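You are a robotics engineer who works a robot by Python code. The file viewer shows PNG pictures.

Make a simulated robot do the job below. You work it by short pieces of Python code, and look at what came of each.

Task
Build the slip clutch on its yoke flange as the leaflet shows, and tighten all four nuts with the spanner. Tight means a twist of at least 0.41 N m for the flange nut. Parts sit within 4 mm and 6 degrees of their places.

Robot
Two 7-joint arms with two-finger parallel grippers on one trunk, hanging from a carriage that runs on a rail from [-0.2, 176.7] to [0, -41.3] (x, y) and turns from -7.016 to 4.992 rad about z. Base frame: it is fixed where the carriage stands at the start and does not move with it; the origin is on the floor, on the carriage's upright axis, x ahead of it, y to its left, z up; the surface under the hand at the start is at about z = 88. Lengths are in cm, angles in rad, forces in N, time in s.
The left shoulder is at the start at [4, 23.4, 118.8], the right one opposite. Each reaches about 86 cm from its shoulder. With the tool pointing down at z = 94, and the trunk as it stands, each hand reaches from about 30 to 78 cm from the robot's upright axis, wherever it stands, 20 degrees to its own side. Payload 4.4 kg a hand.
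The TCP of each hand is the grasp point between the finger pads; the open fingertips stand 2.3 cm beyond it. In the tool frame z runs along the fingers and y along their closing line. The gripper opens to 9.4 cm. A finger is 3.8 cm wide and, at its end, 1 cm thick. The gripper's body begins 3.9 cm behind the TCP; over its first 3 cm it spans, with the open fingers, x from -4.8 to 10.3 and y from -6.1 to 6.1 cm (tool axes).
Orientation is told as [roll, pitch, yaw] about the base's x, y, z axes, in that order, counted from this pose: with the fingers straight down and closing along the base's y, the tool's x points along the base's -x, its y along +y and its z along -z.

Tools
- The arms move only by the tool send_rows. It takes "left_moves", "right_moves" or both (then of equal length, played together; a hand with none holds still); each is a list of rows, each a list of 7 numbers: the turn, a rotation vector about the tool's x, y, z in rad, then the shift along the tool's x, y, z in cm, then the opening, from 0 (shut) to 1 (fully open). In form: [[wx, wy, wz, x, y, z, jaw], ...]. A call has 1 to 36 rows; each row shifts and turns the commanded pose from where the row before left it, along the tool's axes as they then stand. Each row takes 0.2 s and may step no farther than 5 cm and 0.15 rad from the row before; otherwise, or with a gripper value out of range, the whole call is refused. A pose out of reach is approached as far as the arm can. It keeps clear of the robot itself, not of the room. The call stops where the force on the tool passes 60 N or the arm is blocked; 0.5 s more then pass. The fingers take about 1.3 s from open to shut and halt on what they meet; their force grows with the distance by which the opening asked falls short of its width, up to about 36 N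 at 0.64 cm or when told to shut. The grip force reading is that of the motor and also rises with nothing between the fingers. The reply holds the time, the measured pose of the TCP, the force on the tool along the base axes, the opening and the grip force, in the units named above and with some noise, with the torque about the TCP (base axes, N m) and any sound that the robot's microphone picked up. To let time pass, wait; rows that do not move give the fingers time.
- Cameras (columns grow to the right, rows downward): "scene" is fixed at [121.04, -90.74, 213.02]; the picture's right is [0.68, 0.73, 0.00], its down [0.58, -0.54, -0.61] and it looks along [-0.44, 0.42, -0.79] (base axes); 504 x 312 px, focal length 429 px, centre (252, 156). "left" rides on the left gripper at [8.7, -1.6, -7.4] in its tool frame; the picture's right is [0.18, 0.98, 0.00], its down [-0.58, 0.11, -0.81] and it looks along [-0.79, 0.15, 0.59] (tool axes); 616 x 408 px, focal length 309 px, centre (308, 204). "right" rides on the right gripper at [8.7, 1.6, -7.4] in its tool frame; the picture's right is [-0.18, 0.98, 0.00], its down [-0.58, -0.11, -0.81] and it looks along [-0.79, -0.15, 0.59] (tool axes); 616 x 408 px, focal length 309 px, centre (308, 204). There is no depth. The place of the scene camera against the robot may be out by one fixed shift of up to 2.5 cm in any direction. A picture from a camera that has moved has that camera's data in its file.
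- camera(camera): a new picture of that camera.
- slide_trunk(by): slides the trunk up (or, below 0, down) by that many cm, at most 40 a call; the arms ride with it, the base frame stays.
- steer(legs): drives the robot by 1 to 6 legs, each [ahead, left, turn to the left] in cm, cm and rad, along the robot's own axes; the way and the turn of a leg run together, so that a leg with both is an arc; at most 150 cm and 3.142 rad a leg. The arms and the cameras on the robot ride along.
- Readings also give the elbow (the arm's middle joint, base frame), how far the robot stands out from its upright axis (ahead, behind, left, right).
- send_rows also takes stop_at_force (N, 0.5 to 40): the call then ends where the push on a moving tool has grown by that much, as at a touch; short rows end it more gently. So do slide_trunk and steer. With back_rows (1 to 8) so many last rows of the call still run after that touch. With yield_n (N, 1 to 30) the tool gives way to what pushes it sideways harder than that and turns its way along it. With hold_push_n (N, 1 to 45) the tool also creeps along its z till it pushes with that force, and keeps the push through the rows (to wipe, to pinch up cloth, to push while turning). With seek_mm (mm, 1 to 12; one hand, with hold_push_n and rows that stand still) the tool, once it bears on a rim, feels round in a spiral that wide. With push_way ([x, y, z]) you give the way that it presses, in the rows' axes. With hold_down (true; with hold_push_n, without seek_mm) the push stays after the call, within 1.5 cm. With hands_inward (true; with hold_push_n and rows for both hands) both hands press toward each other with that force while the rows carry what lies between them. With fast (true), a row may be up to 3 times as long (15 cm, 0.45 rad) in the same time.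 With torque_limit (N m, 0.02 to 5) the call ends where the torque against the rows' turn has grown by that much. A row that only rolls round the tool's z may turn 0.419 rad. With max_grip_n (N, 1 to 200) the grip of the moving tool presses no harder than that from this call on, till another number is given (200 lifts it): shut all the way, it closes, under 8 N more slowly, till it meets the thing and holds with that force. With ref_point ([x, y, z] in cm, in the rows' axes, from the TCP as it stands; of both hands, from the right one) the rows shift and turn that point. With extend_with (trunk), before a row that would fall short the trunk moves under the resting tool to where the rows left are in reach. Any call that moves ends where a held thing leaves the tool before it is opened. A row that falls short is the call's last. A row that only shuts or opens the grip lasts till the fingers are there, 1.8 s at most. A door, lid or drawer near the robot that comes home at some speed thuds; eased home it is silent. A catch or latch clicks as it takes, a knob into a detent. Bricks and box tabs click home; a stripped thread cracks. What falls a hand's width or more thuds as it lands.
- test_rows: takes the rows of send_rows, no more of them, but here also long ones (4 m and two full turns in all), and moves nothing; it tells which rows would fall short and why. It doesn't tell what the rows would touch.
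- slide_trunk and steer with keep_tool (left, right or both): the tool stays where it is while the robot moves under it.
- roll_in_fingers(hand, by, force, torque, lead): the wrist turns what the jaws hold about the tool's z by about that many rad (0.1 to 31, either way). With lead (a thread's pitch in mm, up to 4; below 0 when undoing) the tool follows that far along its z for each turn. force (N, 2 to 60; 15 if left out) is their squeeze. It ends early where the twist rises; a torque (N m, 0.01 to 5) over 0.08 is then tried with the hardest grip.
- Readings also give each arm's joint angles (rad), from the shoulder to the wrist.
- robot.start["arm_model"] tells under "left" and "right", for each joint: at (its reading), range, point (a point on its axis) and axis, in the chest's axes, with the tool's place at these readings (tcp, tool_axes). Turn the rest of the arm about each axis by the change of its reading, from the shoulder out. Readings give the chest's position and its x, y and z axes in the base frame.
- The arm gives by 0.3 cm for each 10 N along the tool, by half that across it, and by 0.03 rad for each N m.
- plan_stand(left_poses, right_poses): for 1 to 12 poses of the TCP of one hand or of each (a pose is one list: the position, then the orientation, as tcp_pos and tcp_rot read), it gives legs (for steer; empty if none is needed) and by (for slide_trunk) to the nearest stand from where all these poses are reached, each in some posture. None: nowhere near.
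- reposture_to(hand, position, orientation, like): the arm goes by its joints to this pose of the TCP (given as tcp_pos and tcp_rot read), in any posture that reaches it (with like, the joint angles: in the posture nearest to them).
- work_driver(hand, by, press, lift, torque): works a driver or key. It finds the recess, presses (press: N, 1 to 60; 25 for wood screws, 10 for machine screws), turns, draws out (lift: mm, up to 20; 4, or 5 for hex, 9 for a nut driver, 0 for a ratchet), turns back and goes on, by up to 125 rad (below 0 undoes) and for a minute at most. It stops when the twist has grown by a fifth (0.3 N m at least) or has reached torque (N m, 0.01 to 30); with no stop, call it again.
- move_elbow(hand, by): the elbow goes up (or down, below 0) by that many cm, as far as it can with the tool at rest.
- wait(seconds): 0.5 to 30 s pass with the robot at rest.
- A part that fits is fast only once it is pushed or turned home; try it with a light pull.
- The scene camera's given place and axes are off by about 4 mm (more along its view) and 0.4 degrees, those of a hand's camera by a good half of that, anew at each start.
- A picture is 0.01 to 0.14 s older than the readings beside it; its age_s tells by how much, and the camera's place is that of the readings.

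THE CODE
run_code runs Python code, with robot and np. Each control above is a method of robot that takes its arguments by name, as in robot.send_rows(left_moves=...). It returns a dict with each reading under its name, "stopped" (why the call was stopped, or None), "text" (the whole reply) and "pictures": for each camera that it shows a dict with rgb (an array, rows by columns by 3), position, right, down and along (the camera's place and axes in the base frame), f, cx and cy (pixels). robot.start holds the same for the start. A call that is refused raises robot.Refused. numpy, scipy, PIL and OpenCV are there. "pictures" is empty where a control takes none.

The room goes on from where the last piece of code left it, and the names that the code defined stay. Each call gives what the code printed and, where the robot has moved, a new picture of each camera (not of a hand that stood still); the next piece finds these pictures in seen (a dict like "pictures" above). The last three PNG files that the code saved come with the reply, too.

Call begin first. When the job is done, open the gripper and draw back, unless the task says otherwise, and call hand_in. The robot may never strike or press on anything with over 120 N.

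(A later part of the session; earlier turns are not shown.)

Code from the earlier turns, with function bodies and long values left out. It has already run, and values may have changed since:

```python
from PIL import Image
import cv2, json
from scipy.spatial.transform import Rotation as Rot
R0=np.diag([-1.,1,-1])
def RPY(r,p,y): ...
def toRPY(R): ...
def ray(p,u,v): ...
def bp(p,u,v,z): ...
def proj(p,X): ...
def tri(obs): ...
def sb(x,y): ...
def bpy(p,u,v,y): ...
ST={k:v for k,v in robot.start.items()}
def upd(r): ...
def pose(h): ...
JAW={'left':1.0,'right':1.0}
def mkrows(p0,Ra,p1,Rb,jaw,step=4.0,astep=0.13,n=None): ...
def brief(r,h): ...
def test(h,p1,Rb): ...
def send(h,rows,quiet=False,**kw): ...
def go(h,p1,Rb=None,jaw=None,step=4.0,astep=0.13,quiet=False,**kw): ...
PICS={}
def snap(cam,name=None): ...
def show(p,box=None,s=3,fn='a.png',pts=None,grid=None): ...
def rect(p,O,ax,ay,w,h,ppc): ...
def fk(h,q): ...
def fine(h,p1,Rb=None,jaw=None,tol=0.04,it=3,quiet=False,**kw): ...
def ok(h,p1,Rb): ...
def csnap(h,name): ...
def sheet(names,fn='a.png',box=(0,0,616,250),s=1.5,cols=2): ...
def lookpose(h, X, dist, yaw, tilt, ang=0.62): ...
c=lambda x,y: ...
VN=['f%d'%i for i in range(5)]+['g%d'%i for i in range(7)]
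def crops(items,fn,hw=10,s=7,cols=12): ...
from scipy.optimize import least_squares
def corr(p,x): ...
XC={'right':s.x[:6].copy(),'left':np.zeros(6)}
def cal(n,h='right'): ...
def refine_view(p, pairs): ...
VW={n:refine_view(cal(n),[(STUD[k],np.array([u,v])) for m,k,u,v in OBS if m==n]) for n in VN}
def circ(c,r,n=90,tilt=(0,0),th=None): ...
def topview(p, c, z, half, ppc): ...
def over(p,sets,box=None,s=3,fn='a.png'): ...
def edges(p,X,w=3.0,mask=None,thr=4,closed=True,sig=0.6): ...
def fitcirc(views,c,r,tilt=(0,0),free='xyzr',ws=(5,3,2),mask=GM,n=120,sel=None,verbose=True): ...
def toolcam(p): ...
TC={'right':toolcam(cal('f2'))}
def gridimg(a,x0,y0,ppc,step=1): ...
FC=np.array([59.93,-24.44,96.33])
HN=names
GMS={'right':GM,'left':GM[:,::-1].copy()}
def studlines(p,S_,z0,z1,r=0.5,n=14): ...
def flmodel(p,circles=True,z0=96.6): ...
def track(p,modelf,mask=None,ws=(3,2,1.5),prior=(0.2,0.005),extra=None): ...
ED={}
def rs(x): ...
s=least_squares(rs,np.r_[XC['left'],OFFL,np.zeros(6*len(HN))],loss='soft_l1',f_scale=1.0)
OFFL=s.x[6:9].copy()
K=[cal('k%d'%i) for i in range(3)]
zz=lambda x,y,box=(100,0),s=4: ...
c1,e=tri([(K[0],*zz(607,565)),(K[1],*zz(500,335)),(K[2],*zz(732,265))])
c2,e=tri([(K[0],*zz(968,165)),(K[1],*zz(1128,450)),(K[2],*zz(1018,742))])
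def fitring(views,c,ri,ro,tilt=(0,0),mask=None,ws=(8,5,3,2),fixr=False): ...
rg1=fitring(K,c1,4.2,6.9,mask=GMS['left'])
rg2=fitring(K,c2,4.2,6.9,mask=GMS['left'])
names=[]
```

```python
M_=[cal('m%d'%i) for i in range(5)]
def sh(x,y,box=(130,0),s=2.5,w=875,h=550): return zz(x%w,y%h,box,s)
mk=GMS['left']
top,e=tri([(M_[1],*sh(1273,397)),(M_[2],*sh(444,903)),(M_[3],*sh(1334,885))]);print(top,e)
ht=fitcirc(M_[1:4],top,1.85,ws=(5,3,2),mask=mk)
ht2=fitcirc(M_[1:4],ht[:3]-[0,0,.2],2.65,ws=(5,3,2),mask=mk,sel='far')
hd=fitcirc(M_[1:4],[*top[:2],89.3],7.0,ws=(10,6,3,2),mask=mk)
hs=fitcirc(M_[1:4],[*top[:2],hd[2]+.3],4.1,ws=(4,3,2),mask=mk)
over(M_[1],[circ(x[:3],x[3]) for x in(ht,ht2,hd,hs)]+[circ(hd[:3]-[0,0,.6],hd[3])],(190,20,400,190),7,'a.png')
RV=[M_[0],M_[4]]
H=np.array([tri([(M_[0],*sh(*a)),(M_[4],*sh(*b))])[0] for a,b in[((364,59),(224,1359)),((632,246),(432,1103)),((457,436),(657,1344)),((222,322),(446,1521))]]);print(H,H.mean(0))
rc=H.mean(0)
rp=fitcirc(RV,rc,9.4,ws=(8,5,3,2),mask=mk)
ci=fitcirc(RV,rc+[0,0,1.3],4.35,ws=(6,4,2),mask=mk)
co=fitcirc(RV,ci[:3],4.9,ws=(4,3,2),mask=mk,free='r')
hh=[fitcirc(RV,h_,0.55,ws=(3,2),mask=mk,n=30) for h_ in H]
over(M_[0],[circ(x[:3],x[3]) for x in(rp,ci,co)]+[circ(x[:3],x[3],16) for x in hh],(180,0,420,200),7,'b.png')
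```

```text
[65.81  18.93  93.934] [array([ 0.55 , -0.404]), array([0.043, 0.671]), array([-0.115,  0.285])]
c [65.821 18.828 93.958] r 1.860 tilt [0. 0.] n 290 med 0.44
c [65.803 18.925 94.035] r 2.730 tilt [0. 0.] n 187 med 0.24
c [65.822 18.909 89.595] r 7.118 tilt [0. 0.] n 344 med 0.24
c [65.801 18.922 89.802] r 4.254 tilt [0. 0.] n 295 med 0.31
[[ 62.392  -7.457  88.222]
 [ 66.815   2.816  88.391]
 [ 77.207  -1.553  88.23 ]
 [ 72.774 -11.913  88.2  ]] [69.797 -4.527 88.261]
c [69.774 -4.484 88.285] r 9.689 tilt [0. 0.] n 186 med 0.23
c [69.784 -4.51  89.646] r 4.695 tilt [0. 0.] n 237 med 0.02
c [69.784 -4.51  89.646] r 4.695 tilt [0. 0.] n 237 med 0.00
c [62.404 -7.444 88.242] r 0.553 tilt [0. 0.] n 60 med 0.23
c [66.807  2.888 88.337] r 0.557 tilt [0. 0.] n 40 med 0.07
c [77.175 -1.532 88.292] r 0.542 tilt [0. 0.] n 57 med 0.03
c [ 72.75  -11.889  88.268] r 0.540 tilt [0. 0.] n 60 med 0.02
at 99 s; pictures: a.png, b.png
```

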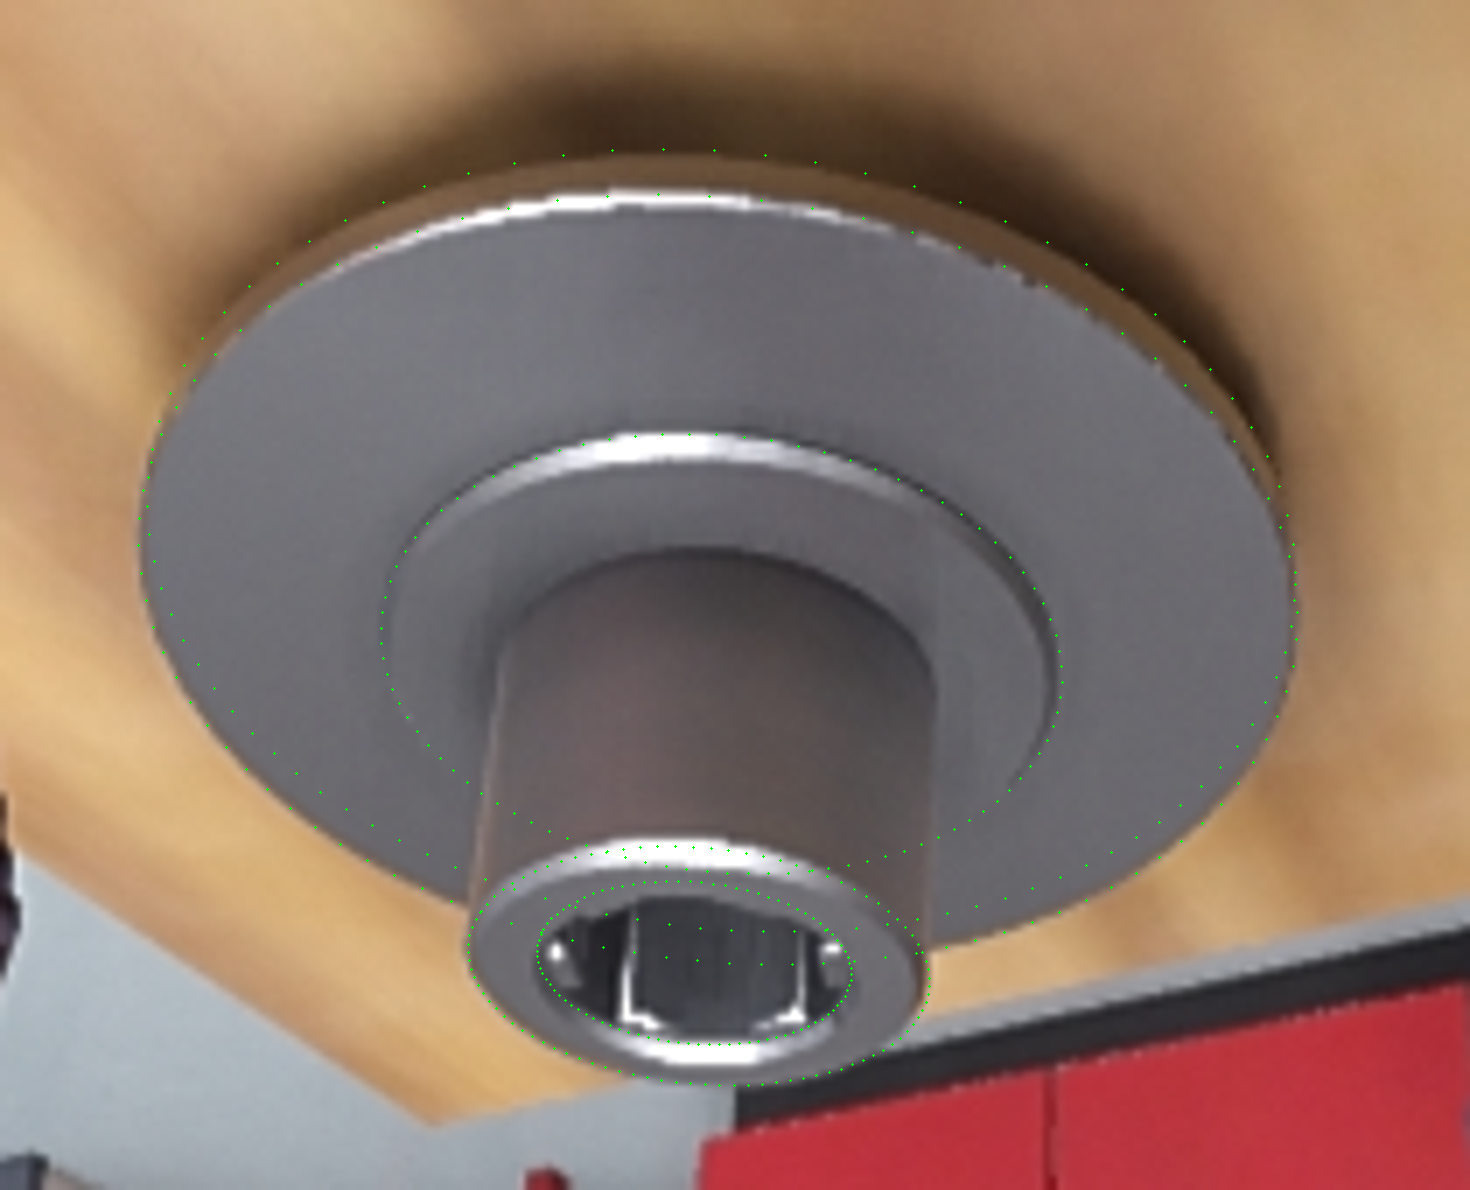

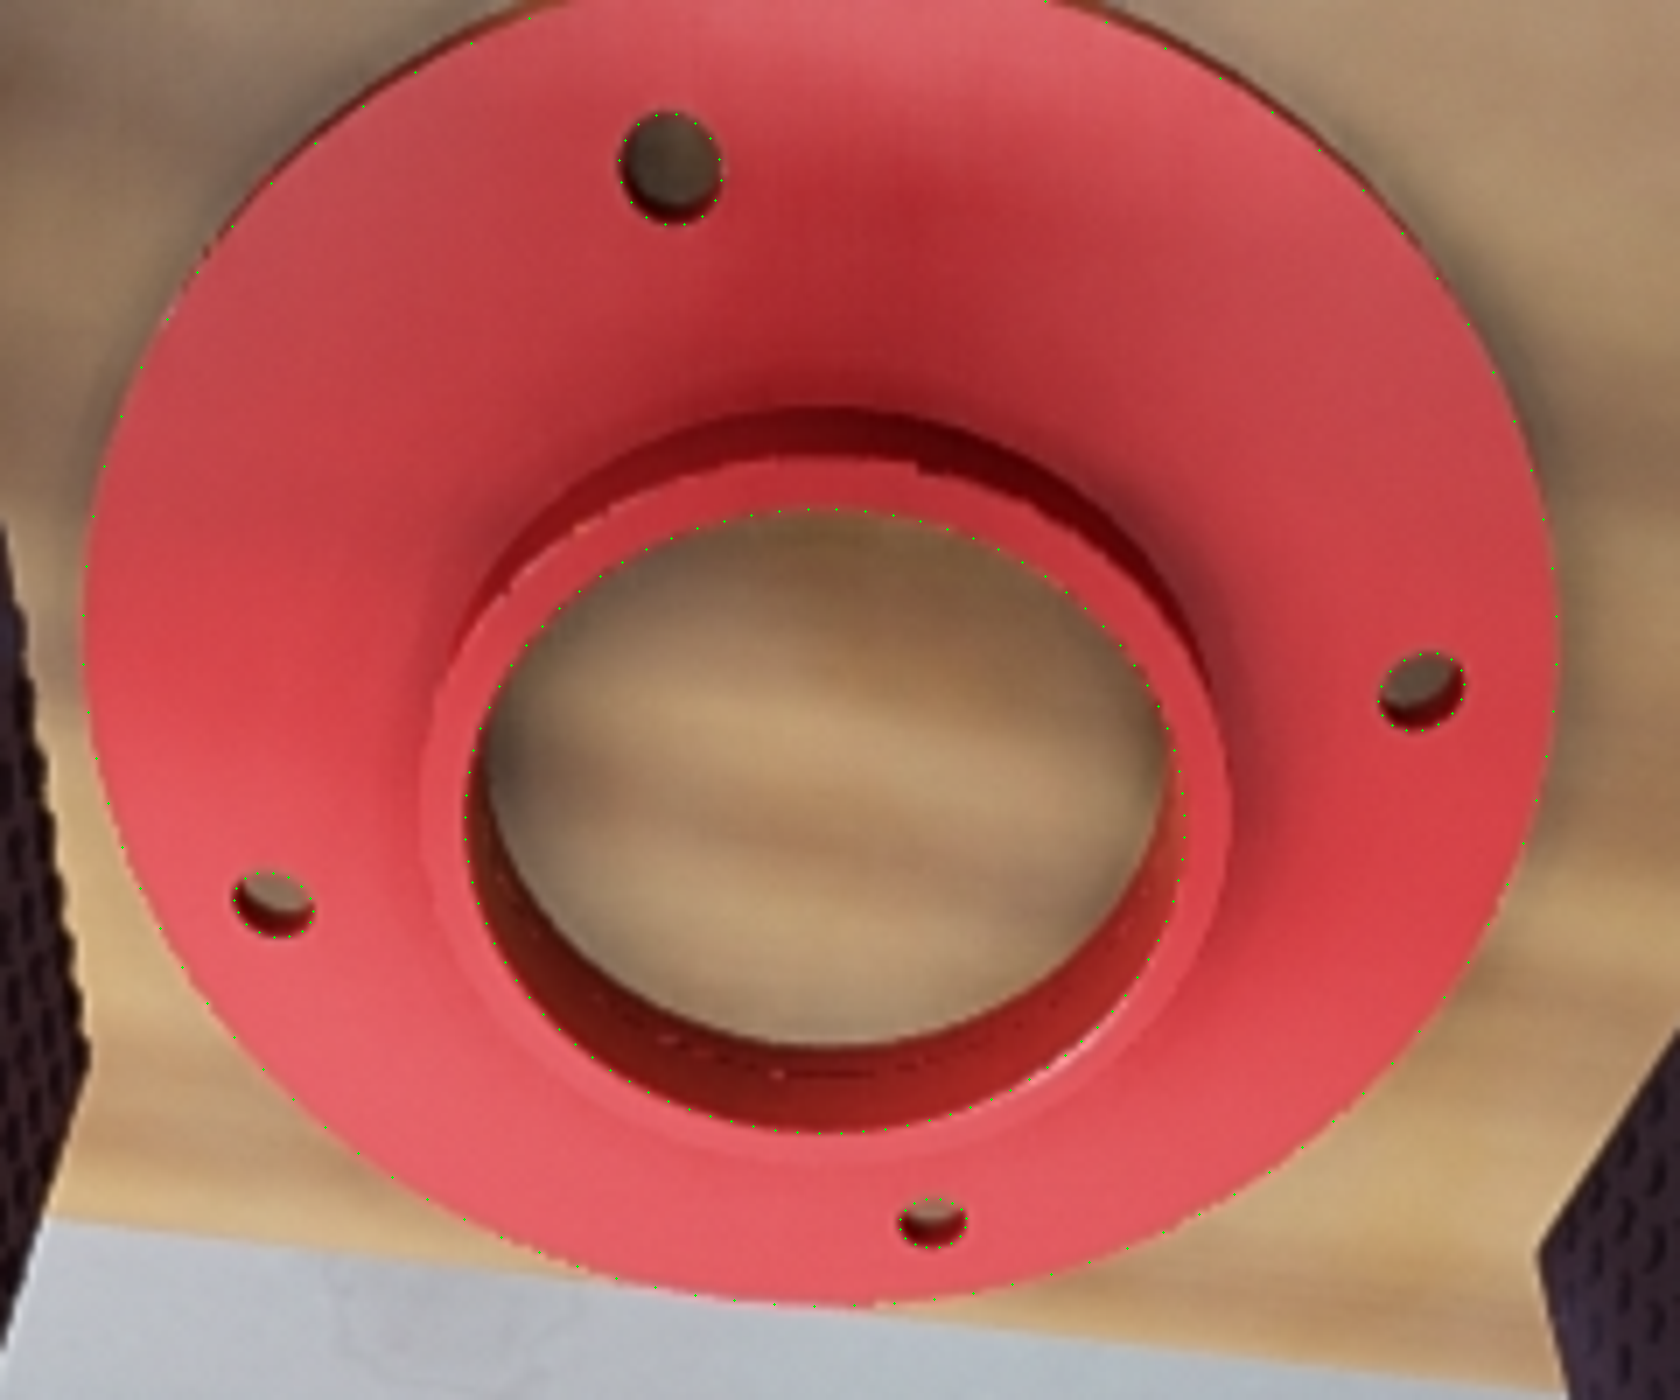

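```python
def jaw(h,w,n=1,**kw):
    return send(h,[[0,0,0,0,0,0,float(np.clip(w/9.4,0,1))]]*n,**kw)
def touch(h,d,f=3,step=0.1,**kw):
    p,R=pose(h); d=np.array(d,float)
    n=min(36,max(1,int(np.ceil(np.linalg.norm(d)/step))))
    r=send(h,mkrows(p,R,p+d,R,JAW[h],n=n),stop_at_force=f,**kw); return r
def still(h,t=0.6):
    r=upd(robot.wait(seconds=t)); brief(r,h); return r
r=go('left',[62,-5,114],RPY(0,0,-0.6))
r=go('left',[58,-45,114],RPY(0,0,-0.35),jaw=3.6/9.4)
r=go('left',[55,-59.1,100],RPY(0,0,-0.35))
r=fine('left',[54.95,-59.13,92],RPY(0,0,-0.35)); print(ST['left_elbow'],ST['left_joint angles'])
p=csnap('left','ra'); 
```

```text
left t 100.5 pos [61.83, -5.13, 113.86] rot [0.005, 0.001, -0.593] F [0.0, 0.4, -0.5] T [0.03, 0.01, 0.01] w 9.4 g 0.0 STOP: None
left t 103.2 pos [57.92, -44.97, 114.31] rot [-0.001, 0.0, -0.359] F [-0.5, 0.0, 0.0] T [-0.02, -0.02, 0.03] w 3.54 g 0.1 STOP: None
left t 104.9 pos [55.15, -59.03, 100.05] rot [-0.001, -0.001, -0.351] F [-0.6, 0.1, 0.3] T [-0.04, 0.01, 0.0] w 3.54 g 0.0 STOP: None
left t 107.3 pos [54.82, -59.11, 92.02] rot [-0.001, 0.004, -0.35] F [0.5, 0.6, 0.3] T [-0.02, -0.02, 0.0] w 3.54 g 0.1 STOP: None
[52.82, -27.0, 113.26] [1.052, 0.609, -1.33, 1.443, 1.166, -1.452, 1.251]
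at 107 s; pictures: scene, left
```

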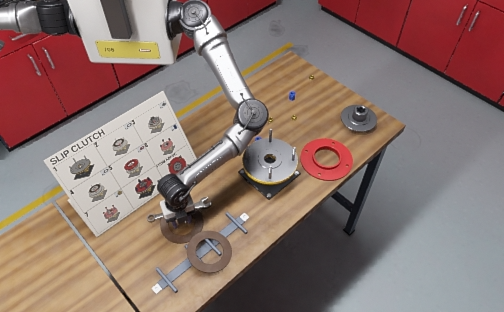

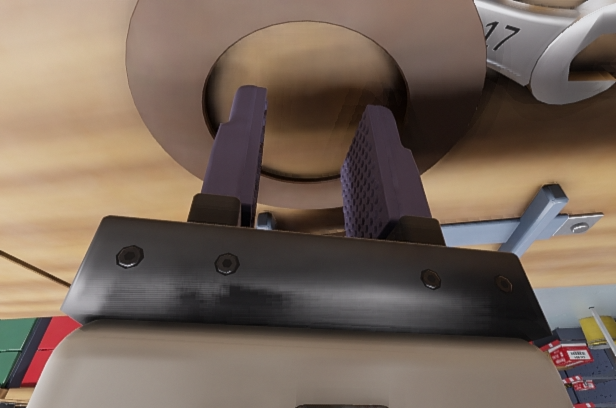

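```python
r=upd(robot.move_elbow(hand='left',by=9)); brief(r,'left'); print(ST['left_elbow'],ST['left_joint angles'])
r=fine('left',[54.95,-59.13,91],RPY(0,0,-0.35))
p=csnap('left','rb')
x=fitring([cal('ra'),cal('rb')],rg1[:3],4.345,7.127,rg1[3:5],ws=(4,3,2),fixr=True)
r=touch('left',[0,0,-1.8],f=3,step=0.05); print(r['text'])
```

```text
left t 108.8 pos [54.88, -59.32, 91.95] rot [0.001, 0.005, -0.351] F [1.2, 0.1, -1.0] T [0.0, -0.01, 0.02] w 3.54 g 0.0 STOP: None
[55.18, -29.96, 122.69] [1.401, 0.588, -1.915, 1.431, 1.489, -1.124, 1.332]
left t 110.9 pos [54.96, -59.17, 90.98] rot [-0.003, 0.001, -0.351] F [0.4, 0.6, -0.1] T [-0.01, 0.03, 0.01] w 3.54 g 0.1 STOP: None
c [ 54.794 -59.167  88.643] tilt [0.009 0.04 ] r [4.345 7.127] med 0.44
left t 114.9 pos [54.99, -59.19, 90.32] rot [-0.003, 0.001, -0.351] F [-0.4, 0.4, 0.0] T [-0.01, -0.04, 0.04] w 3.54 g 0.1 STOP: stopped in row 18 (left hand): the force on the tool changed by as much as was asked; the commanded pose now lies on the row's line, as far along as the tool got
time_s: 114.9
left_tcp_pos: [54.99, -59.19, 90.32]
left_tcp_rot: [-0.003, 0.001, -0.351]
left_wrist_force: [-0.4, 0.4, 0.0]
left_torque: [-0.01, -0.04, 0.04]
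left_width: 3.54
left_gripper_force: 0.1
left_joint angles: [1.37, 0.579, -1.909, 1.401, 1.47, -1.101, 1.321]
left_elbow: [54.76, -29.94, 121.44]
right_tcp_pos: [-1.4, -83.25, 130.0]
right_tcp_rot: [-0.002, 0.001, -1.803]
right_wrist_force: [0.1, -0.8, -0.4]
right_torque: [-0.02, -0.03, -0.04]
right_width: 9.4
right_gripper_force: 0.0
right_joint angles: [1.895, 1.323, -1.365, 2.206, -1.176, 1.934, -1.168]
right_elbow: [-31.57, -85.42, 133.75]
left joints allow a turn about the tool's z of: [4.189, -1.571]
trunk travel left (down, up): [-42.8, 34.2]
robot x, y, heading: [0.01, -33.16, -0.791]
stands out: [62.5, 9.4, 49.6, 66.3]
chest position: [-0.03, -33.23, 129.09]
chest axes: [[0.6992, -0.7149, 0.0], [0.7149, 0.6992, 0.0], [0.0, 0.0, 1.0]]
stopped in row 18 (left hand): the force on the tool changed by as much as was asked; the commanded pose now lies on the row's line, as far along as the tool got
at 115 s; pictures: scene, left
```

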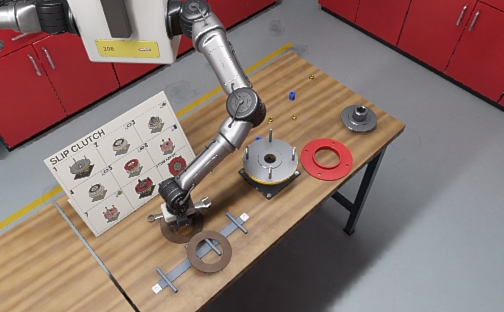

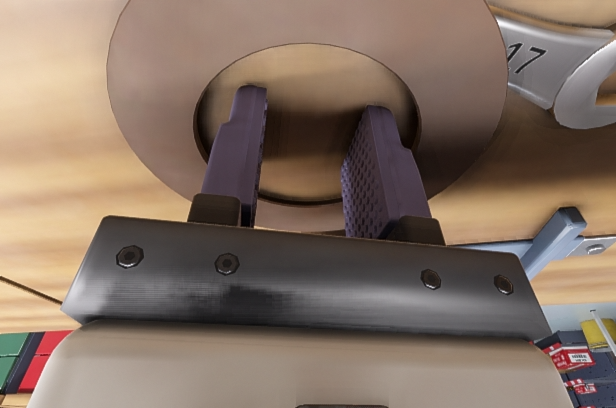

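```python
p=csnap('left','rc')
def fingerrect(n,xp=1.9,h='left'):
    q=toolcam(cal(n))
    a=rect(q,np.array([xp,-7,-1.]),np.array([0,1.,0]),np.array([0,0,1.]),14,4.5,120)
    a=(255*(a/255.)**0.6).astype(np.uint8); return gridimg(a,-7,-1,120,0.5)
Image.fromarray(np.vstack([fingerrect('k2'),fingerrect('rc')])).save('a.png')
```

```text
at 115 s; pictures: a.png
```

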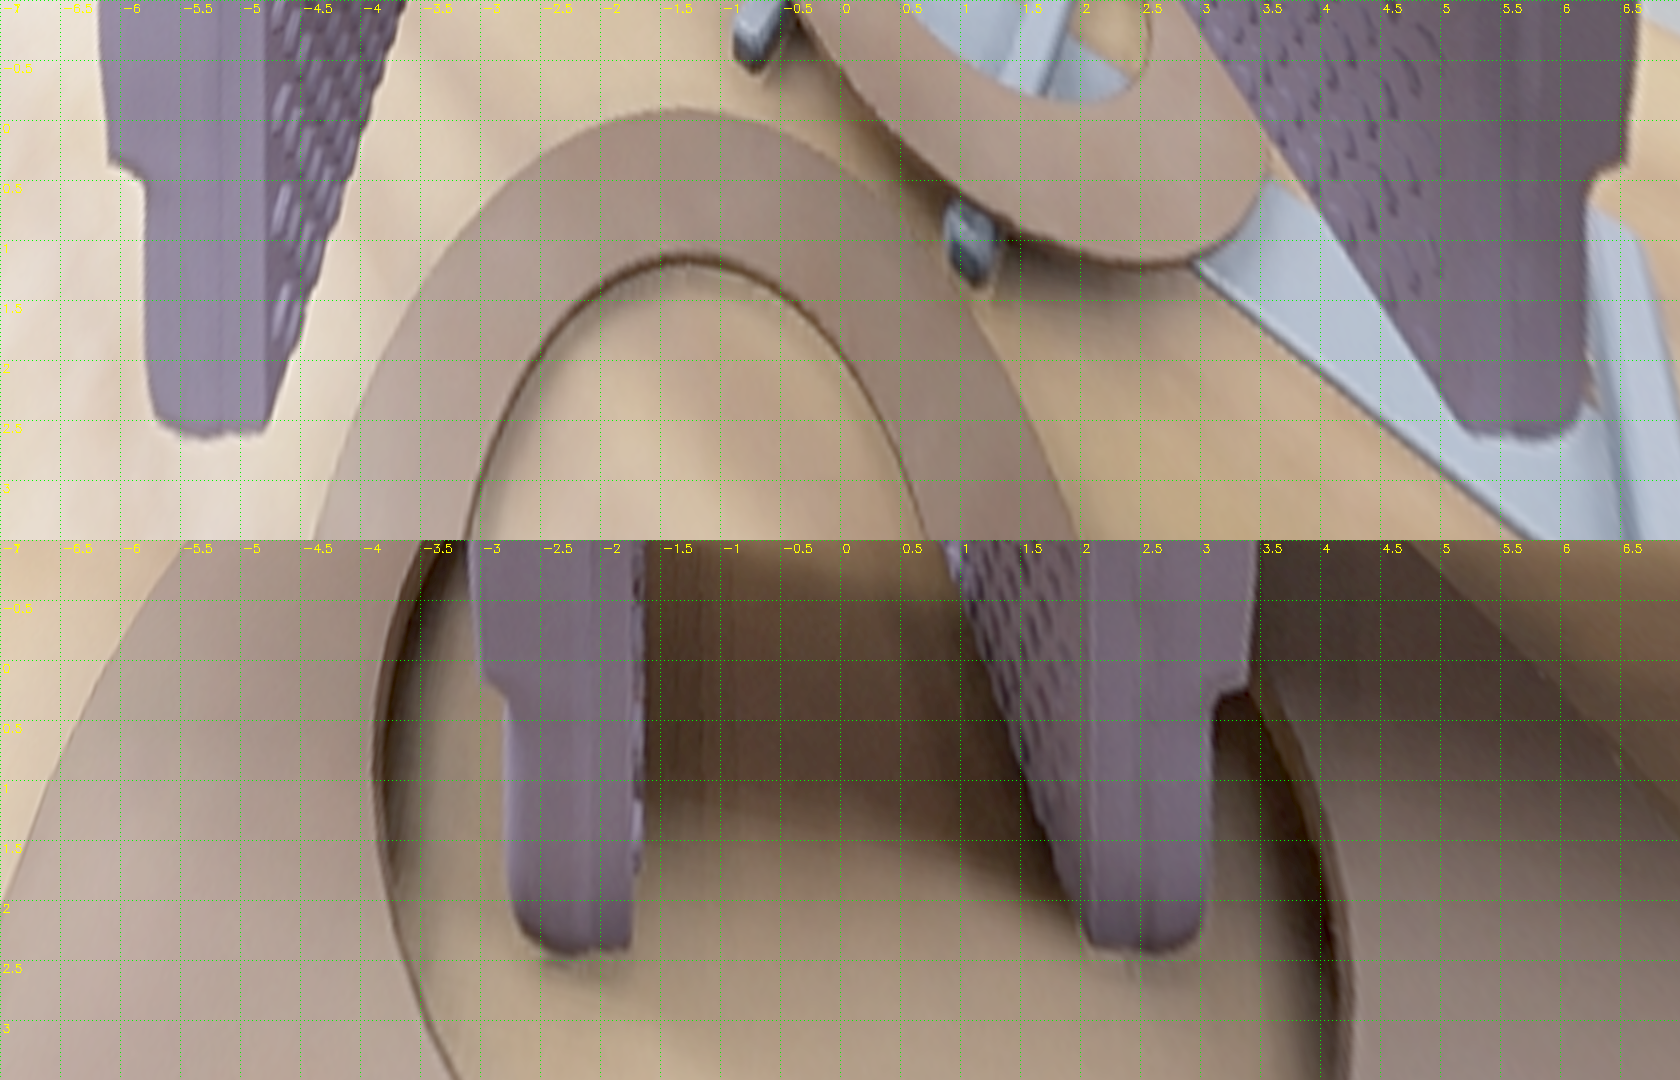

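```python
r=still('left'); p=csnap('left','rc')
print(toolcam(cal('rc'))['position'],toolcam(cal('k2'))['position'],toolcam(PICS['k2'])['position'],toolcam(PICS['k2'])['along'],toolcam(PICS['rc'])['along'])
def brt(p,g=0.6):
    q=dict(p);q['rgb']=(255*(p['rgb']/255.)**g).astype(np.uint8);return q
items=[(brt(PICS['h3']),181,74),(brt(PICS['h3']),192,150),(brt(PICS['h3']),441,117),(brt(PICS['h3']),400,179),(brt(PICS['g3']),166,120),(brt(PICS['g3']),209,182),(brt(PICS['g3']),428,76),(brt(PICS['g3']),418,152)]
crops(items,'a.png',hw=22,s=9,cols=4)
for h,pts in(('left',[(181,74,-1),(192,150,-1),(441,117,1),(400,179,1)]),('right',[(166,120,-1),(209,182,-1),(428,76,1),(418,152,1)])):
    for nm,q in(('cal',TC[h]),('nom',toolcam(PICS['h3' if h=='left' else 'g3']))):
        print(h,nm,[bpy(q,u,v,s*4.7).round(2).tolist() for u,v,s in pts])
```

```text
left t 115.5 pos [54.99, -59.19, 90.32] rot [-0.003, 0.003, -0.351] F [0.3, 0.2, -0.4] T [-0.01, -0.02, 0.04] w 3.54 g 0.1 STOP: None
[ 8.635 -1.521 -7.592] [ 8.765 -1.515 -7.557] [ 8.691 -1.504 -7.325] [-0.793  0.15   0.591] [-0.792  0.15   0.591]
left cal [[2.42, -4.7, 1.75], [-0.9, -4.7, 1.62], [2.2, 4.7, 1.97], [-1.51, 4.7, 2.01]]
left nom [[2.59, -4.7, 1.67], [-0.6, -4.7, 1.59], [1.97, 4.7, 2.6], [-1.81, 4.7, 2.64]]
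right cal [[2.18, -4.7, 1.81], [-1.48, -4.7, 1.83], [2.2, 4.7, 1.88], [-1.22, 4.7, 1.78]]
right nom [[2.42, -4.7, 1.36], [-1.04, -4.7, 1.39], [1.32, 4.7, 3.05], [-2.55, 4.7, 3.01]]
at 116 s; pictures: scene, a.png
```

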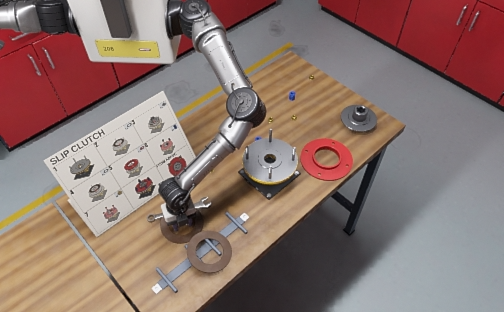

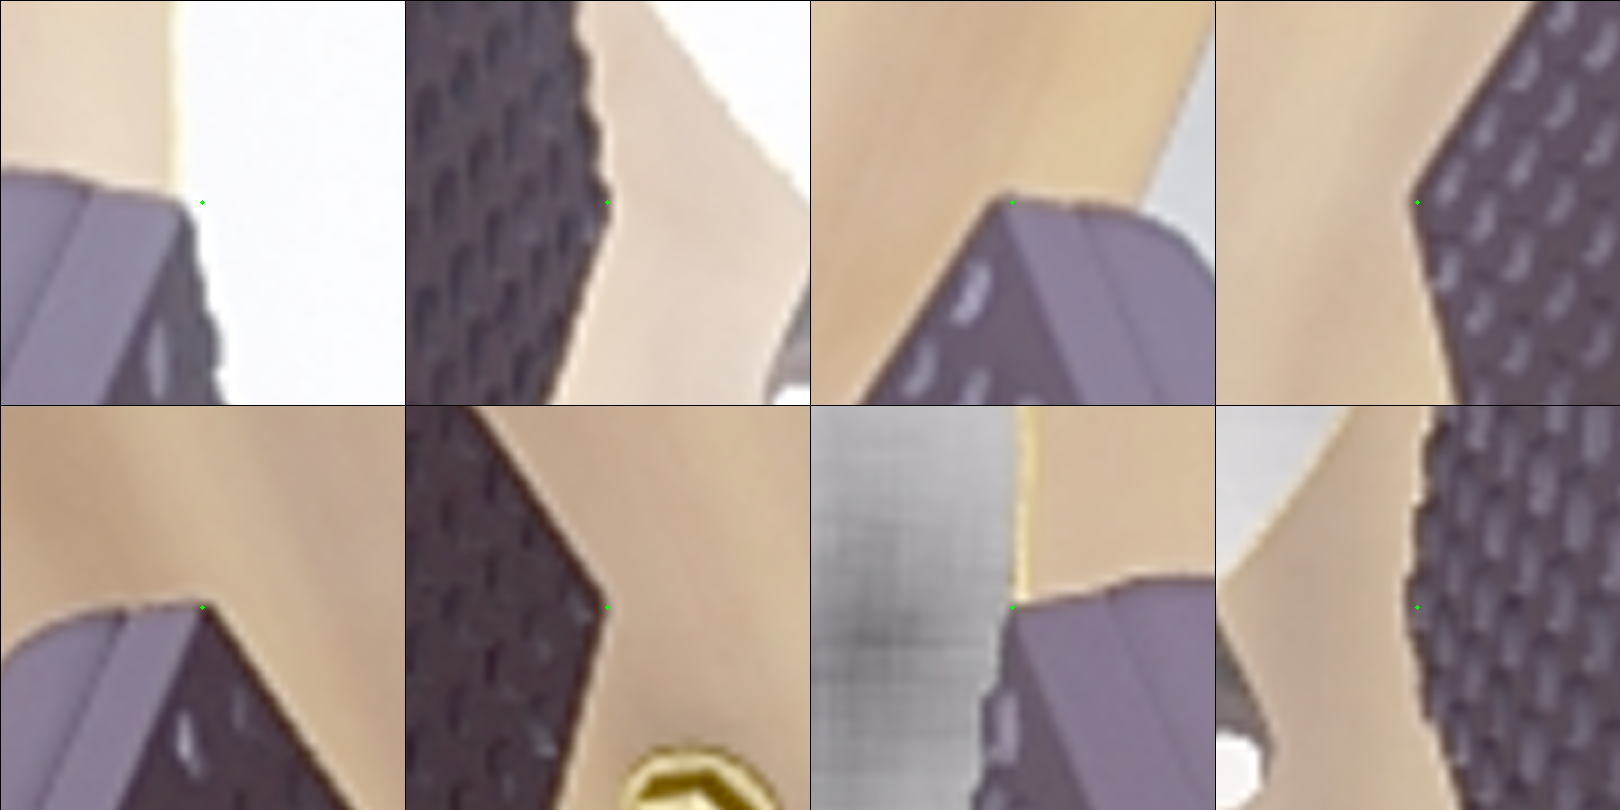

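```python
for n in VN+HN+['k0','k1','k2','m0','m1','m2','m3','m4','ra','rb','rc']:
    q=toolcam(PICS[n]); print(n,q['position'],q['along'],q['right'])
def fromtcp(p):
    h=p['hand'];N=NOM[h];q=dict(p)
    q['position']=p['tcp']+p['R']@N['position']
    for k in('right','down','along'): q[k]=p['R']@N[k]
    return q
NOM={h:{k:np.mean([toolcam(PICS[n])[k] for n in ns],0) for k in('position','right','down','along')} for h,ns in(('right',VN),('left',HN))}
for n in VN:
    q,x,m,ed=track(cal(n),flmodel,GMS['right']);VW[n]=q;ED[n]=ed
for h,ns in(('right',VN),('left',HN)):
  for nm,f in(('given',lambda p:p),('tcp',fromtcp)):
    s=least_squares(lambda x:np.concatenate([((proj(corr(f(PICS[n]),x[:6]),ED[n][0]+x[6:9])-ED[n][1])*ED[n][2]).sum(1) for n in ns]),np.r_[XC[h],0,0,0],loss='soft_l1')
    print(h,nm,s.x.round(4),np.median(abs(s.fun)),toolcam(corr(fromtcp(PICS[ns[0]]),s.x[:6]))['position'])
```

```text
f0 [ 8.652  1.721 -7.378] [-0.793 -0.147  0.591] [-0.181  0.983  0.   ]
f1 [ 8.549  1.709 -7.335] [-0.793 -0.149  0.591] [-0.185  0.983  0.   ]
f2 [ 8.547  1.567 -7.27 ] [-0.792 -0.147  0.592] [-0.182  0.983  0.001]
f3 [ 8.683  1.537 -7.317] [-0.794 -0.148  0.59 ] [-0.184  0.983 -0.001]
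f4 [ 8.653  1.371 -7.324] [-0.791 -0.15   0.593] [-0.185  0.983  0.002]
g0 [ 8.751  1.439 -7.306] [-0.793 -0.148  0.59 ] [-0.183  0.983  0.   ]
g1 [ 8.539  1.468 -7.287] [-0.792 -0.147  0.592] [-0.184  0.983 -0.001]
g2 [ 8.572  1.651 -7.185] [-0.793 -0.147  0.591] [-0.183  0.983 -0.   ]
g3 [ 8.388  1.526 -7.503] [-0.791 -0.149  0.594] [-0.185  0.983 -0.   ]
g4 [ 8.629  1.753 -7.383] [-0.792 -0.147  0.593] [-0.183  0.983  0.001]
g5 [ 8.706  1.809 -7.31 ] [-0.793 -0.146  0.591] [-0.181  0.983  0.   ]
g6 [ 8.818  1.892 -7.408] [-0.793 -0.149  0.59 ] [-0.184  0.983  0.001]
h0 [ 8.587 -1.455 -7.217] [-0.792  0.149  0.592] [ 0.184  0.983 -0.001]
h1 [ 8.681 -1.675 -7.358] [-0.792  0.149  0.593] [ 0.185  0.983 -0.   ]
h2 [ 8.625 -1.683 -7.379] [-0.792  0.147  0.592] [ 0.182  0.983 -0.   ]
h3 [ 8.557 -1.799 -7.261] [-0.792  0.148  0.593] [0.184 0.983 0.001]
h4 [ 8.881 -1.71  -7.416] [-0.792  0.15   0.592] [ 0.184  0.983 -0.002]
h5 [ 8.712 -1.554 -7.276] [-0.792  0.15   0.591] [ 0.185  0.983 -0.   ]
h6 [ 8.69  -1.663 -7.291] [-0.792  0.149  0.592] [ 0.184  0.983 -0.001]
h7 [ 8.744 -1.763 -7.271] [-0.792  0.149  0.592] [0.185 0.983 0.   ]
k0 [ 8.819 -1.717 -7.41 ] [-0.792  0.151  0.592] [ 0.186  0.982 -0.   ]
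k1 [ 8.802 -1.577 -7.278] [-0.791  0.147  0.593] [0.184 0.983 0.001]
k2 [ 8.691 -1.504 -7.325] [-0.793  0.15   0.591] [ 0.186  0.983 -0.   ]
m0 [ 8.669 -1.519 -7.251] [-0.792  0.149  0.592] [ 0.185  0.983 -0.   ]
m1 [ 8.554 -1.659 -7.355] [-0.792  0.149  0.592] [ 0.184  0.983 -0.001]
m2 [ 8.733 -1.483 -7.219] [-0.793  0.147  0.591] [ 0.181  0.983 -0.001]
m3 [ 8.622 -1.641 -7.209] [-0.794  0.147  0.59 ] [0.183 0.983 0.   ]
m4 [ 8.704 -1.66  -7.292] [-0.792  0.15   0.592] [0.186 0.983 0.   ]
ra [ 8.752 -1.658 -7.333] [-0.792  0.15   0.592] [ 0.184  0.983 -0.003]
rb [ 8.664 -1.626 -7.316] [-0.792  0.148  0.592] [0.184 0.983 0.001]
rc [ 8.562 -1.509 -7.36 ] [-0.792  0.15   0.591] [ 0.185  0.983 -0.001]
right given [ 0.322  0.182 -0.254 -0.006  0.001  0.003  0.016  0.014  0.079] 0.4785842614004509 [ 8.66   1.954 -7.63 ]
right tcp [ 0.174  0.382 -0.408 -0.002  0.005  0.005  0.038  0.197  0.229] 0.6055764505593249 [ 8.693  1.81  -7.884]
left given [ 0.027  0.497 -0.359  0.001  0.002  0.002  0.067  0.219  0.024] 0.6477796076658512 [ 8.685 -1.635 -7.922]
left tcp [-0.06   0.55  -0.512 -0.003  0.004  0.004  0.065  0.223  0.261] 0.4359034844776951 [ 8.759 -1.738 -8.055]
at 116 s; pictures: none, as the robot has not moved
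```

```python
def orth(q):
    Rc=np.stack([q['right'],q['down'],q['along']],1);U,_,Vt=np.linalg.svd(Rc);return U@Vt
for h in NOM:
    NOM[h]['right'],NOM[h]['down'],NOM[h]['along']=orth(NOM[h]).T
    NOM[h]['position']=np.array([8.68,1.63 if h=='right' else -1.63,-7.33]); NOM[h].update(f=308.7,cx=308.,cy=204.)
def fuse(p):
    a=fromtcp(p);q=dict(p)
    for k in('position','right','down','along'): q[k]=(np.array(p[k])+a[k])/2
    return q
def cal(n,h=None):
    p=PICS[n] if isinstance(n,str) else n
    return corr(fuse(p),XC[p['hand']])
fing={'left':[((178.6,73.5),(1.9,-5.0,2.3)),((439.3,116.5),(1.9,5.0,2.3))],'right':[((166.5,119.7),(1.9,-5.0,2.3)),((428,76),(1.9,5.0,2.3))]}
OFF={}
for h,ns in(('right',VN),('left',HN)):
    def rs(x):
        out=[]
        for i,n in enumerate(ns):
            d=x[9+6*i:15+6*i]
            out.append(((proj(corr(fuse(PICS[n]),x[:6]+d),ED[n][0]+x[6:9])-ED[n][1])*ED[n][2]).sum(1)/1.0)
            out.append(np.r_[d[:3]/0.07,d[3:]/0.002])
        out.append(np.r_[x[:3]/0.5,x[3:6]/0.006])
        q=corr(NOM[h],x[:6])
        out+= [(proj(q,np.array(X))-uv)/1.0 for uv,X in fing[h]]
        return np.concatenate(out)
    s=least_squares(rs,np.r_[XC[h],0,0,0,np.zeros(6*len(ns))],loss='soft_l1',f_scale=1.5)
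    XC[h]=s.x[:6].copy();OFF[h]=s.x[6:9].copy();TC[h]=corr(NOM[h],XC[h])
    print(h,s.x[:9].round(4),TC[h]['position'],s.x[9:].reshape(-1,6).std(0).round(4),s.fun[-4:])
def intool(n):
    p=PICS[n] if isinstance(n,str) else n
    q=dict(TC[p['hand']]);q['rgb']=p['rgb'];return q
K=[cal('k%d'%i) for i in range(3)]
rg1=fitring(K+[cal('ra'),cal('rb'),cal('rc')],rg1[:3]+[0,0,.3],4.345,7.127,rg1[3:5],ws=(4,3,2));rg2=fitring(K,rg2[:3]+[0,0,.3],4.35,7.13,rg2[3:5],mask=GMS['left'],ws=(4,3,2))
x=fitring([cal('rc')],rg1[:3],rg1[5],rg1[6],rg1[3:5],ws=(4,3,2),fixr=True)
```

```text
right [ 0.32   0.232 -0.239 -0.004  0.001  0.003  0.051  0.114  0.06 ] [ 8.676  1.955 -7.658] [0.052 0.034 0.066 0.001 0.001 0.001] [ 0.168 -0.338  0.375  0.2  ]
left [-0.036  0.376 -0.374 -0.004  0.003  0.003  0.092  0.209  0.043] [ 8.751 -1.68  -7.855] [0.034 0.026 0.094 0.    0.001 0.001] [ 0.006  0.827 -0.905 -0.166]
c [ 54.94  -59.195  88.872] tilt [0.025 0.056] r [4.349 7.096] med 0.49
c [ 69.222 -59.058  89.608] tilt [-0.128  0.124] r [4.344 7.124] med 0.25
c [ 54.89  -59.186  89.085] tilt [0.021 0.054] r [4.349 7.096] med 0.57
at 116 s; pictures: none, as the robot has not moved
```

```python
def Rz(a): return Rot.from_euler('z',a).as_matrix()
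def tiltR(t,yaw): return Rot.from_rotvec([t[0],t[1],0]).as_matrix()@Rz(yaw)@R0
R1=tiltR([0.023,0.055],-0.37)
tip=np.array([54.9,-59.19,88.17]); t=tip-2.3*R1[:,2]
r=go('left',pose('left')[0]+[0,0,0.4])
r=fine('left',t,R1)
for w in (4.6,5.2,5.6,6.0):
    r=jaw('left',w,2)
p=csnap('left','rd')
x=fitring([intool('rd')],[0,0,1.6],4.35,7.11,ws=(8,4,3,2),fixr=True)
```

```text
left t 116.0 pos [54.96, -59.12, 90.71] rot [-0.003, 0.001, -0.351] F [-0.2, 0.4, -0.3] T [0.03, 0.01, -0.02] w 3.54 g 0.1 STOP: None
left t 118.3 pos [55.06, -59.23, 90.6] rot [0.0, 0.059, -0.369] F [0.6, 0.3, 0.1] T [0.0, -0.01, 0.01] w 3.54 g 0.1 STOP: None
left t 119.2 pos [55.08, -59.23, 90.61] rot [0.0, 0.059, -0.369] F [0.5, -0.2, -0.5] T [0.01, 0.04, 0.01] w 4.57 g 0.1 STOP: None
left t 120.2 pos [55.08, -59.23, 90.61] rot [0.0, 0.059, -0.369] F [0.1, -0.2, -0.9] T [-0.01, -0.01, 0.0] w 5.15 g 0.1 STOP: None
left t 121.2 pos [55.08, -59.23, 90.61] rot [0.0, 0.059, -0.369] F [-0.8, 0.2, 1.1] T [0.01, -0.01, 0.0] w 5.59 g 0.1 STOP: None
left t 122.0 pos [55.07, -59.23, 90.61] rot [-0.001, 0.059, -0.369] F [-0.5, 0.5, 0.3] T [-0.02, 0.01, -0.03] w 5.71 g 0.1 STOP: None
c [0.093 0.014 1.503] tilt [0.015 0.011] r [4.35 7.11] med 0.53
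at 122 s; pictures: scene, left
```

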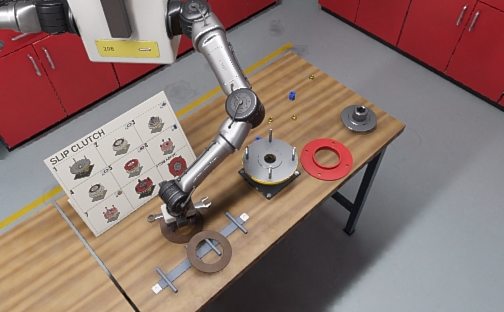

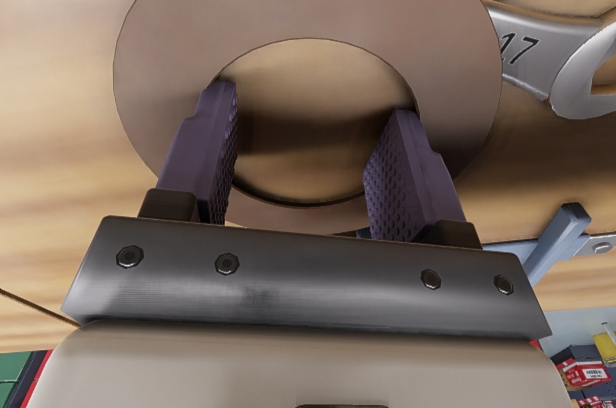

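```python
r=jaw('left',6.3,2)
r=go('left',pose('left')[0]+[0,0,2],step=0.4)
r=still('left')
p=csnap('left','re')
x=fitring([intool('re')],[0,0,1.6],4.35,7.11,ws=(8,4,3,2),fixr=True)
```

```text
left t 127.4 pos [55.08, -59.23, 90.61] rot [-0.001, 0.059, -0.369] F [-0.2, -0.3, 0.7] T [-0.01, 0.02, -0.01] w 5.87 g 0.1 STOP: None
left t 128.8 pos [55.11, -59.38, 92.41] rot [-0.001, 0.059, -0.369] F [-1.0, -0.5, -0.9] T [-0.01, 0.02, 0.03] w 5.85 g 0.0 STOP: None
left t 129.4 pos [55.12, -59.37, 92.39] rot [0.0, 0.059, -0.369] F [-0.5, 0.4, -0.9] T [0.01, -0.01, 0.0] w 5.85 g 0.1 STOP: None
c [ 0.082 -0.027  1.51 ] tilt [ 0.007 -0.004] r [4.35 7.11] med 0.55
at 129 s; pictures: scene, left
```

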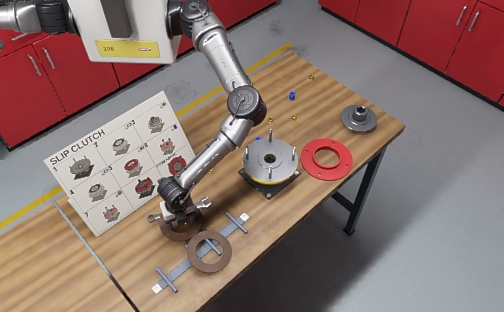

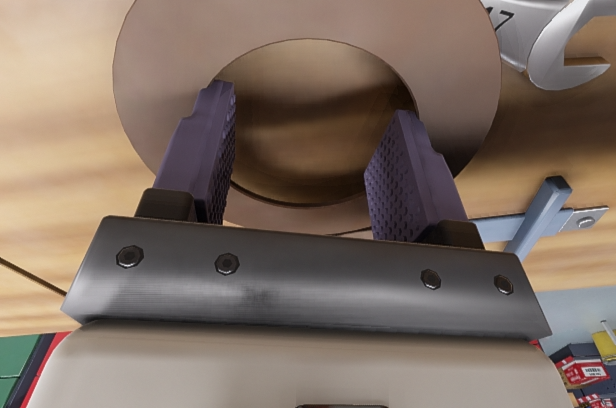

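```python
def gmask(h,w,held=None,dil=5):
    q=TC[h];m=np.zeros((408,616),np.uint8)
    def hull(P): cv2.fillConvexPoly(m,cv2.convexHull(np.round(proj(q,np.array(P))).astype(np.int32)),1)
    y0=w*1.064/2
    for sg in(1,-1):
        hull([[x,sg*y,z] for x in(-1.95,1.95) for y in(y0-.08,y0+1.02) for z in(-3,2.35)])
        hull([[x,sg*y,z] for x in(-1.95,1.95) for y in(y0-.08,y0+1.4) for z in(-3,0.2)])
        hull([[x,sg*y,z] for x in(-2.2,2.2) for y in(y0+.3,y0+1.7) for z in(-4,-2.8)])
    poly=[(104,212),(520,249),(560,340),(616,408),(0,408),(50,310)] if h=='left' else [(506,218),(86,256),(40,350),(0,408),(616,408),(550,320)]
    cv2.fillPoly(m,[np.array(poly,np.int32)],1)
    if held is not None: m|=held
    return cv2.dilate(m,np.ones((dil,dil),np.uint8))
def annmask(h,c,ri,ro,tilt=(0,0),th=0.4):
    q=TC[h];m=np.zeros((408,616),np.uint8)
    for dz in(0,th):
        a=np.zeros_like(m)
        cv2.fillPoly(a,[np.round(proj(q,circ(np.array(c)+[0,0,dz],ro,90,tilt))).astype(np.int32)],1)
        if ri>0: cv2.fillPoly(a,[np.round(proj(q,circ(np.array(c)+[0,0,dz],ri,90,tilt))).astype(np.int32)],0)
        m|=a
    return m
def toolfrom(q,h):
    Rc=orth(q);Rt=orth(TC[h]);R=Rc@Rt.T
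    return q['position']-R@TC[h]['position'],R
def locate(h,name,modelf,held=None,fn=None,box=(100,0,520,240),ws=(4,3,2,1.5),prior=(0.12,0.002)):
    upd(robot.wait(seconds=0.5)); csnap(h,name); p=cal(name); p['position']=p['position']-OFF[h]
    q,x,m,ed=track(p,modelf,gmask(h,ST[h+'_width'],held),ws=ws,prior=prior); VW[name]=q
    t,R=toolfrom(q,h)
    print(name,'tool(vis)',t,'rpy',toRPY(R).round(4),'read',pose(h)[0],'res %.2f'%m,'n',len(ed[0]))
    if fn: over(q,[ed[0]],box,4,fn)
    return t,R
RH=x.copy()
r=go('left',[55,-59,108],RPY(0,0,-0.2),step=2.5)
r=go('left',[*(FC+OFF['left'])[:2],108],RPY(0,0,0),step=2.5)
r=fine('left',[*(FC+OFF['left'])[:2],105.8],RPY(0,0,0))
hm=annmask('left',RH[:3],4.35,7.11,RH[3:5])
t,R=locate('left','rf',flmodel,hm,'a.png')
x=fitring([intool('rf')],RH[:3],4.35,7.11,ws=(4,3,2),fixr=True)
print('ring centre',t+R@x[:3]-FC)
```

```text
left t 131.2 pos [54.86, -59.26, 108.11] rot [0.003, -0.003, -0.202] F [0.7, -0.6, -0.6] T [0.01, -0.03, -0.01] w 5.85 g 0.0 STOP: None
left t 134.6 pos [59.81, -23.95, 108.31] rot [-0.003, -0.001, 0.001] F [-1.1, -0.5, -0.4] T [-0.01, -0.04, -0.01] w 5.85 g 0.0 STOP: None
left t 137.1 pos [60.28, -24.24, 105.78] rot [-0.002, -0.001, -0.001] F [0.9, -0.1, -0.6] T [-0.03, -0.01, 0.02] w 5.85 g 0.1 STOP: None
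rf tool(vis) [ 60.201 -24.439 105.628] rpy [ 0.001 -0.001  0.001] read [ 60.29 -24.23 105.8 ] res 0.26 n 67
c [ 0.077 -0.043  1.537] tilt [0.002 0.009] r [4.35 7.11] med 0.48
ring centre [ 0.195 -0.039  7.761]
at 138 s; pictures: scene, left, a.png
```

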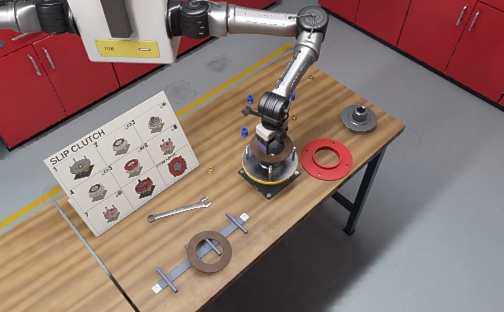

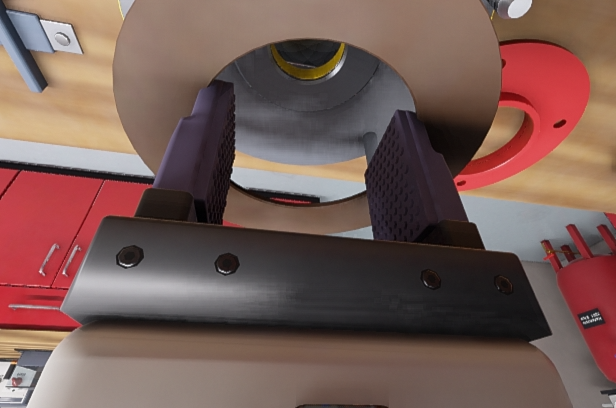

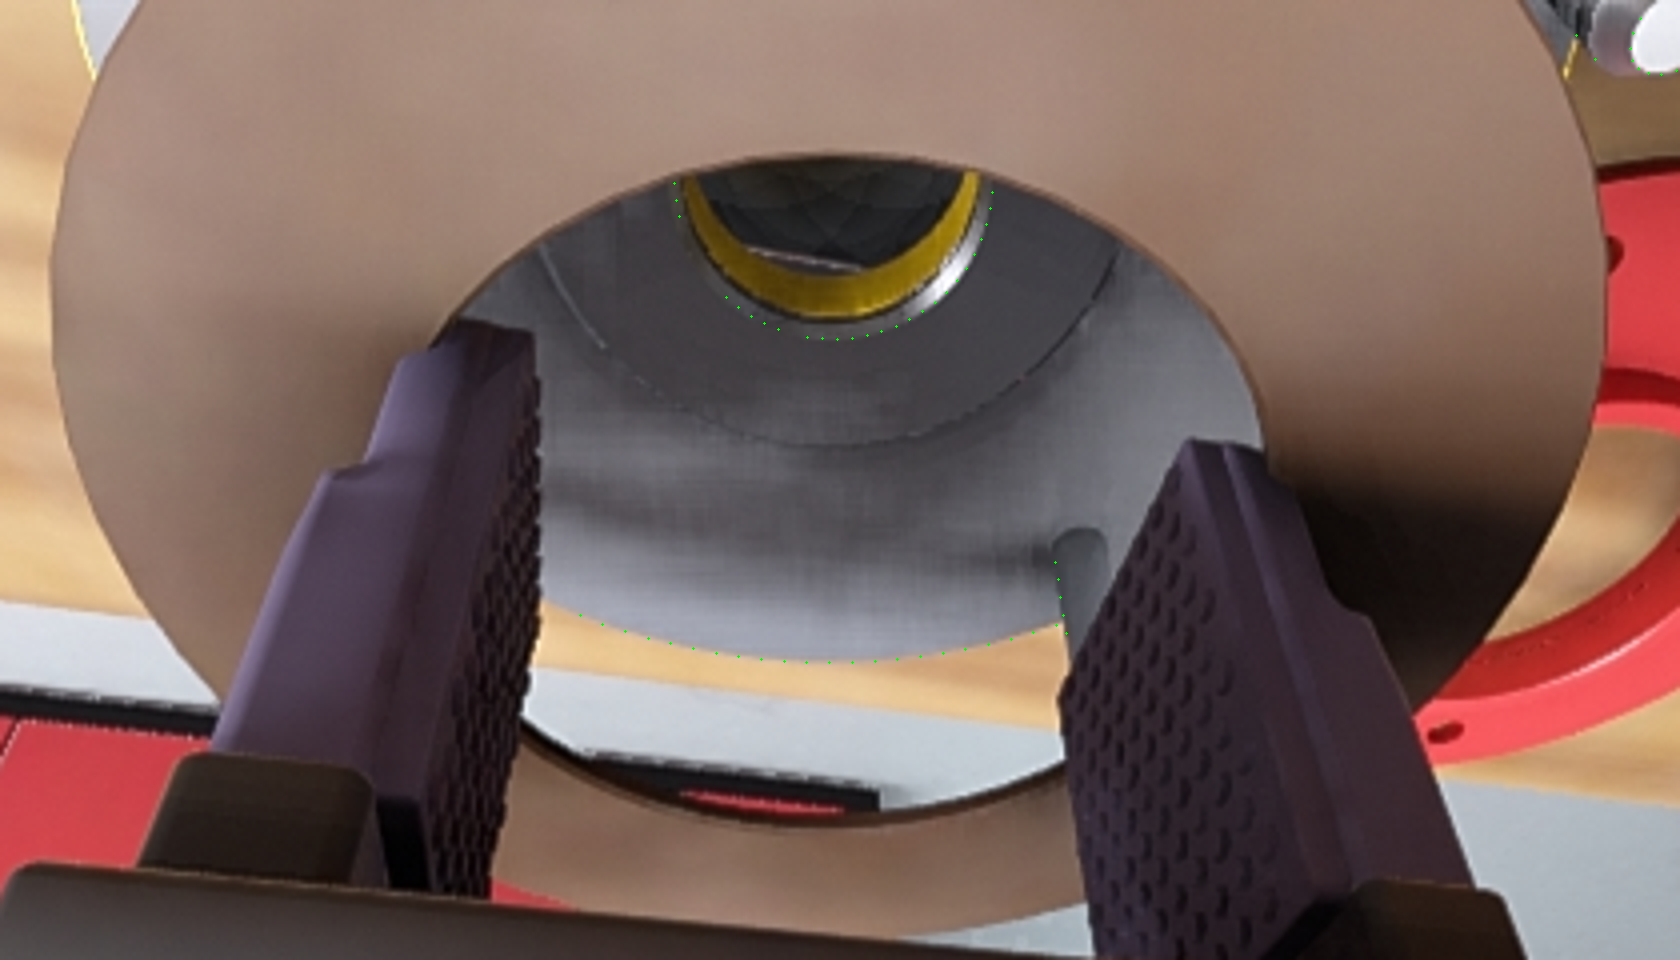

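```python
def rel(h,d,rv=None,**kw):
    p,R=pose(h); R2=R if rv is None else Rot.from_rotvec(rv).as_matrix()@R
    return go(h,p+np.array(d,float),R2,**kw)
r=rel('left',[-0.17,0.03,-0.5])
r=touch('left',[0,0,-5.4],f=4,step=0.2)
t,R=locate('left','rg',flmodel,hm,'a.png')
x=fitring([intool('rg')],RH[:3],4.35,7.11,ws=(4,3,2),fixr=True)
print('ring centre',t+R@x[:3]-FC)
```

```text
left t 138.1 pos [60.06, -24.23, 105.44] rot [-0.002, -0.001, -0.001] F [-0.9, 0.3, -0.8] T [0.01, -0.02, 0.04] w 5.85 g 0.2 STOP: None
left t 144.0 pos [60.02, -24.34, 99.82] rot [-0.002, -0.001, -0.001] F [0.1, -0.2, -1.5] T [0.0, 0.03, -0.03] w 5.92 g 0.1 STOP: None
rg tool(vis) [ 59.981 -24.475  99.642] rpy [ 0.001 -0.003  0.023] read [ 59.98 -24.31  99.8 ] res 0.28 n 81
c [ 0.071 -0.036  1.523] tilt [0.005 0.013] r [4.35 7.11] med 0.44
ring centre [-0.015 -0.071  1.789]
at 145 s; pictures: scene, left, a.png
```

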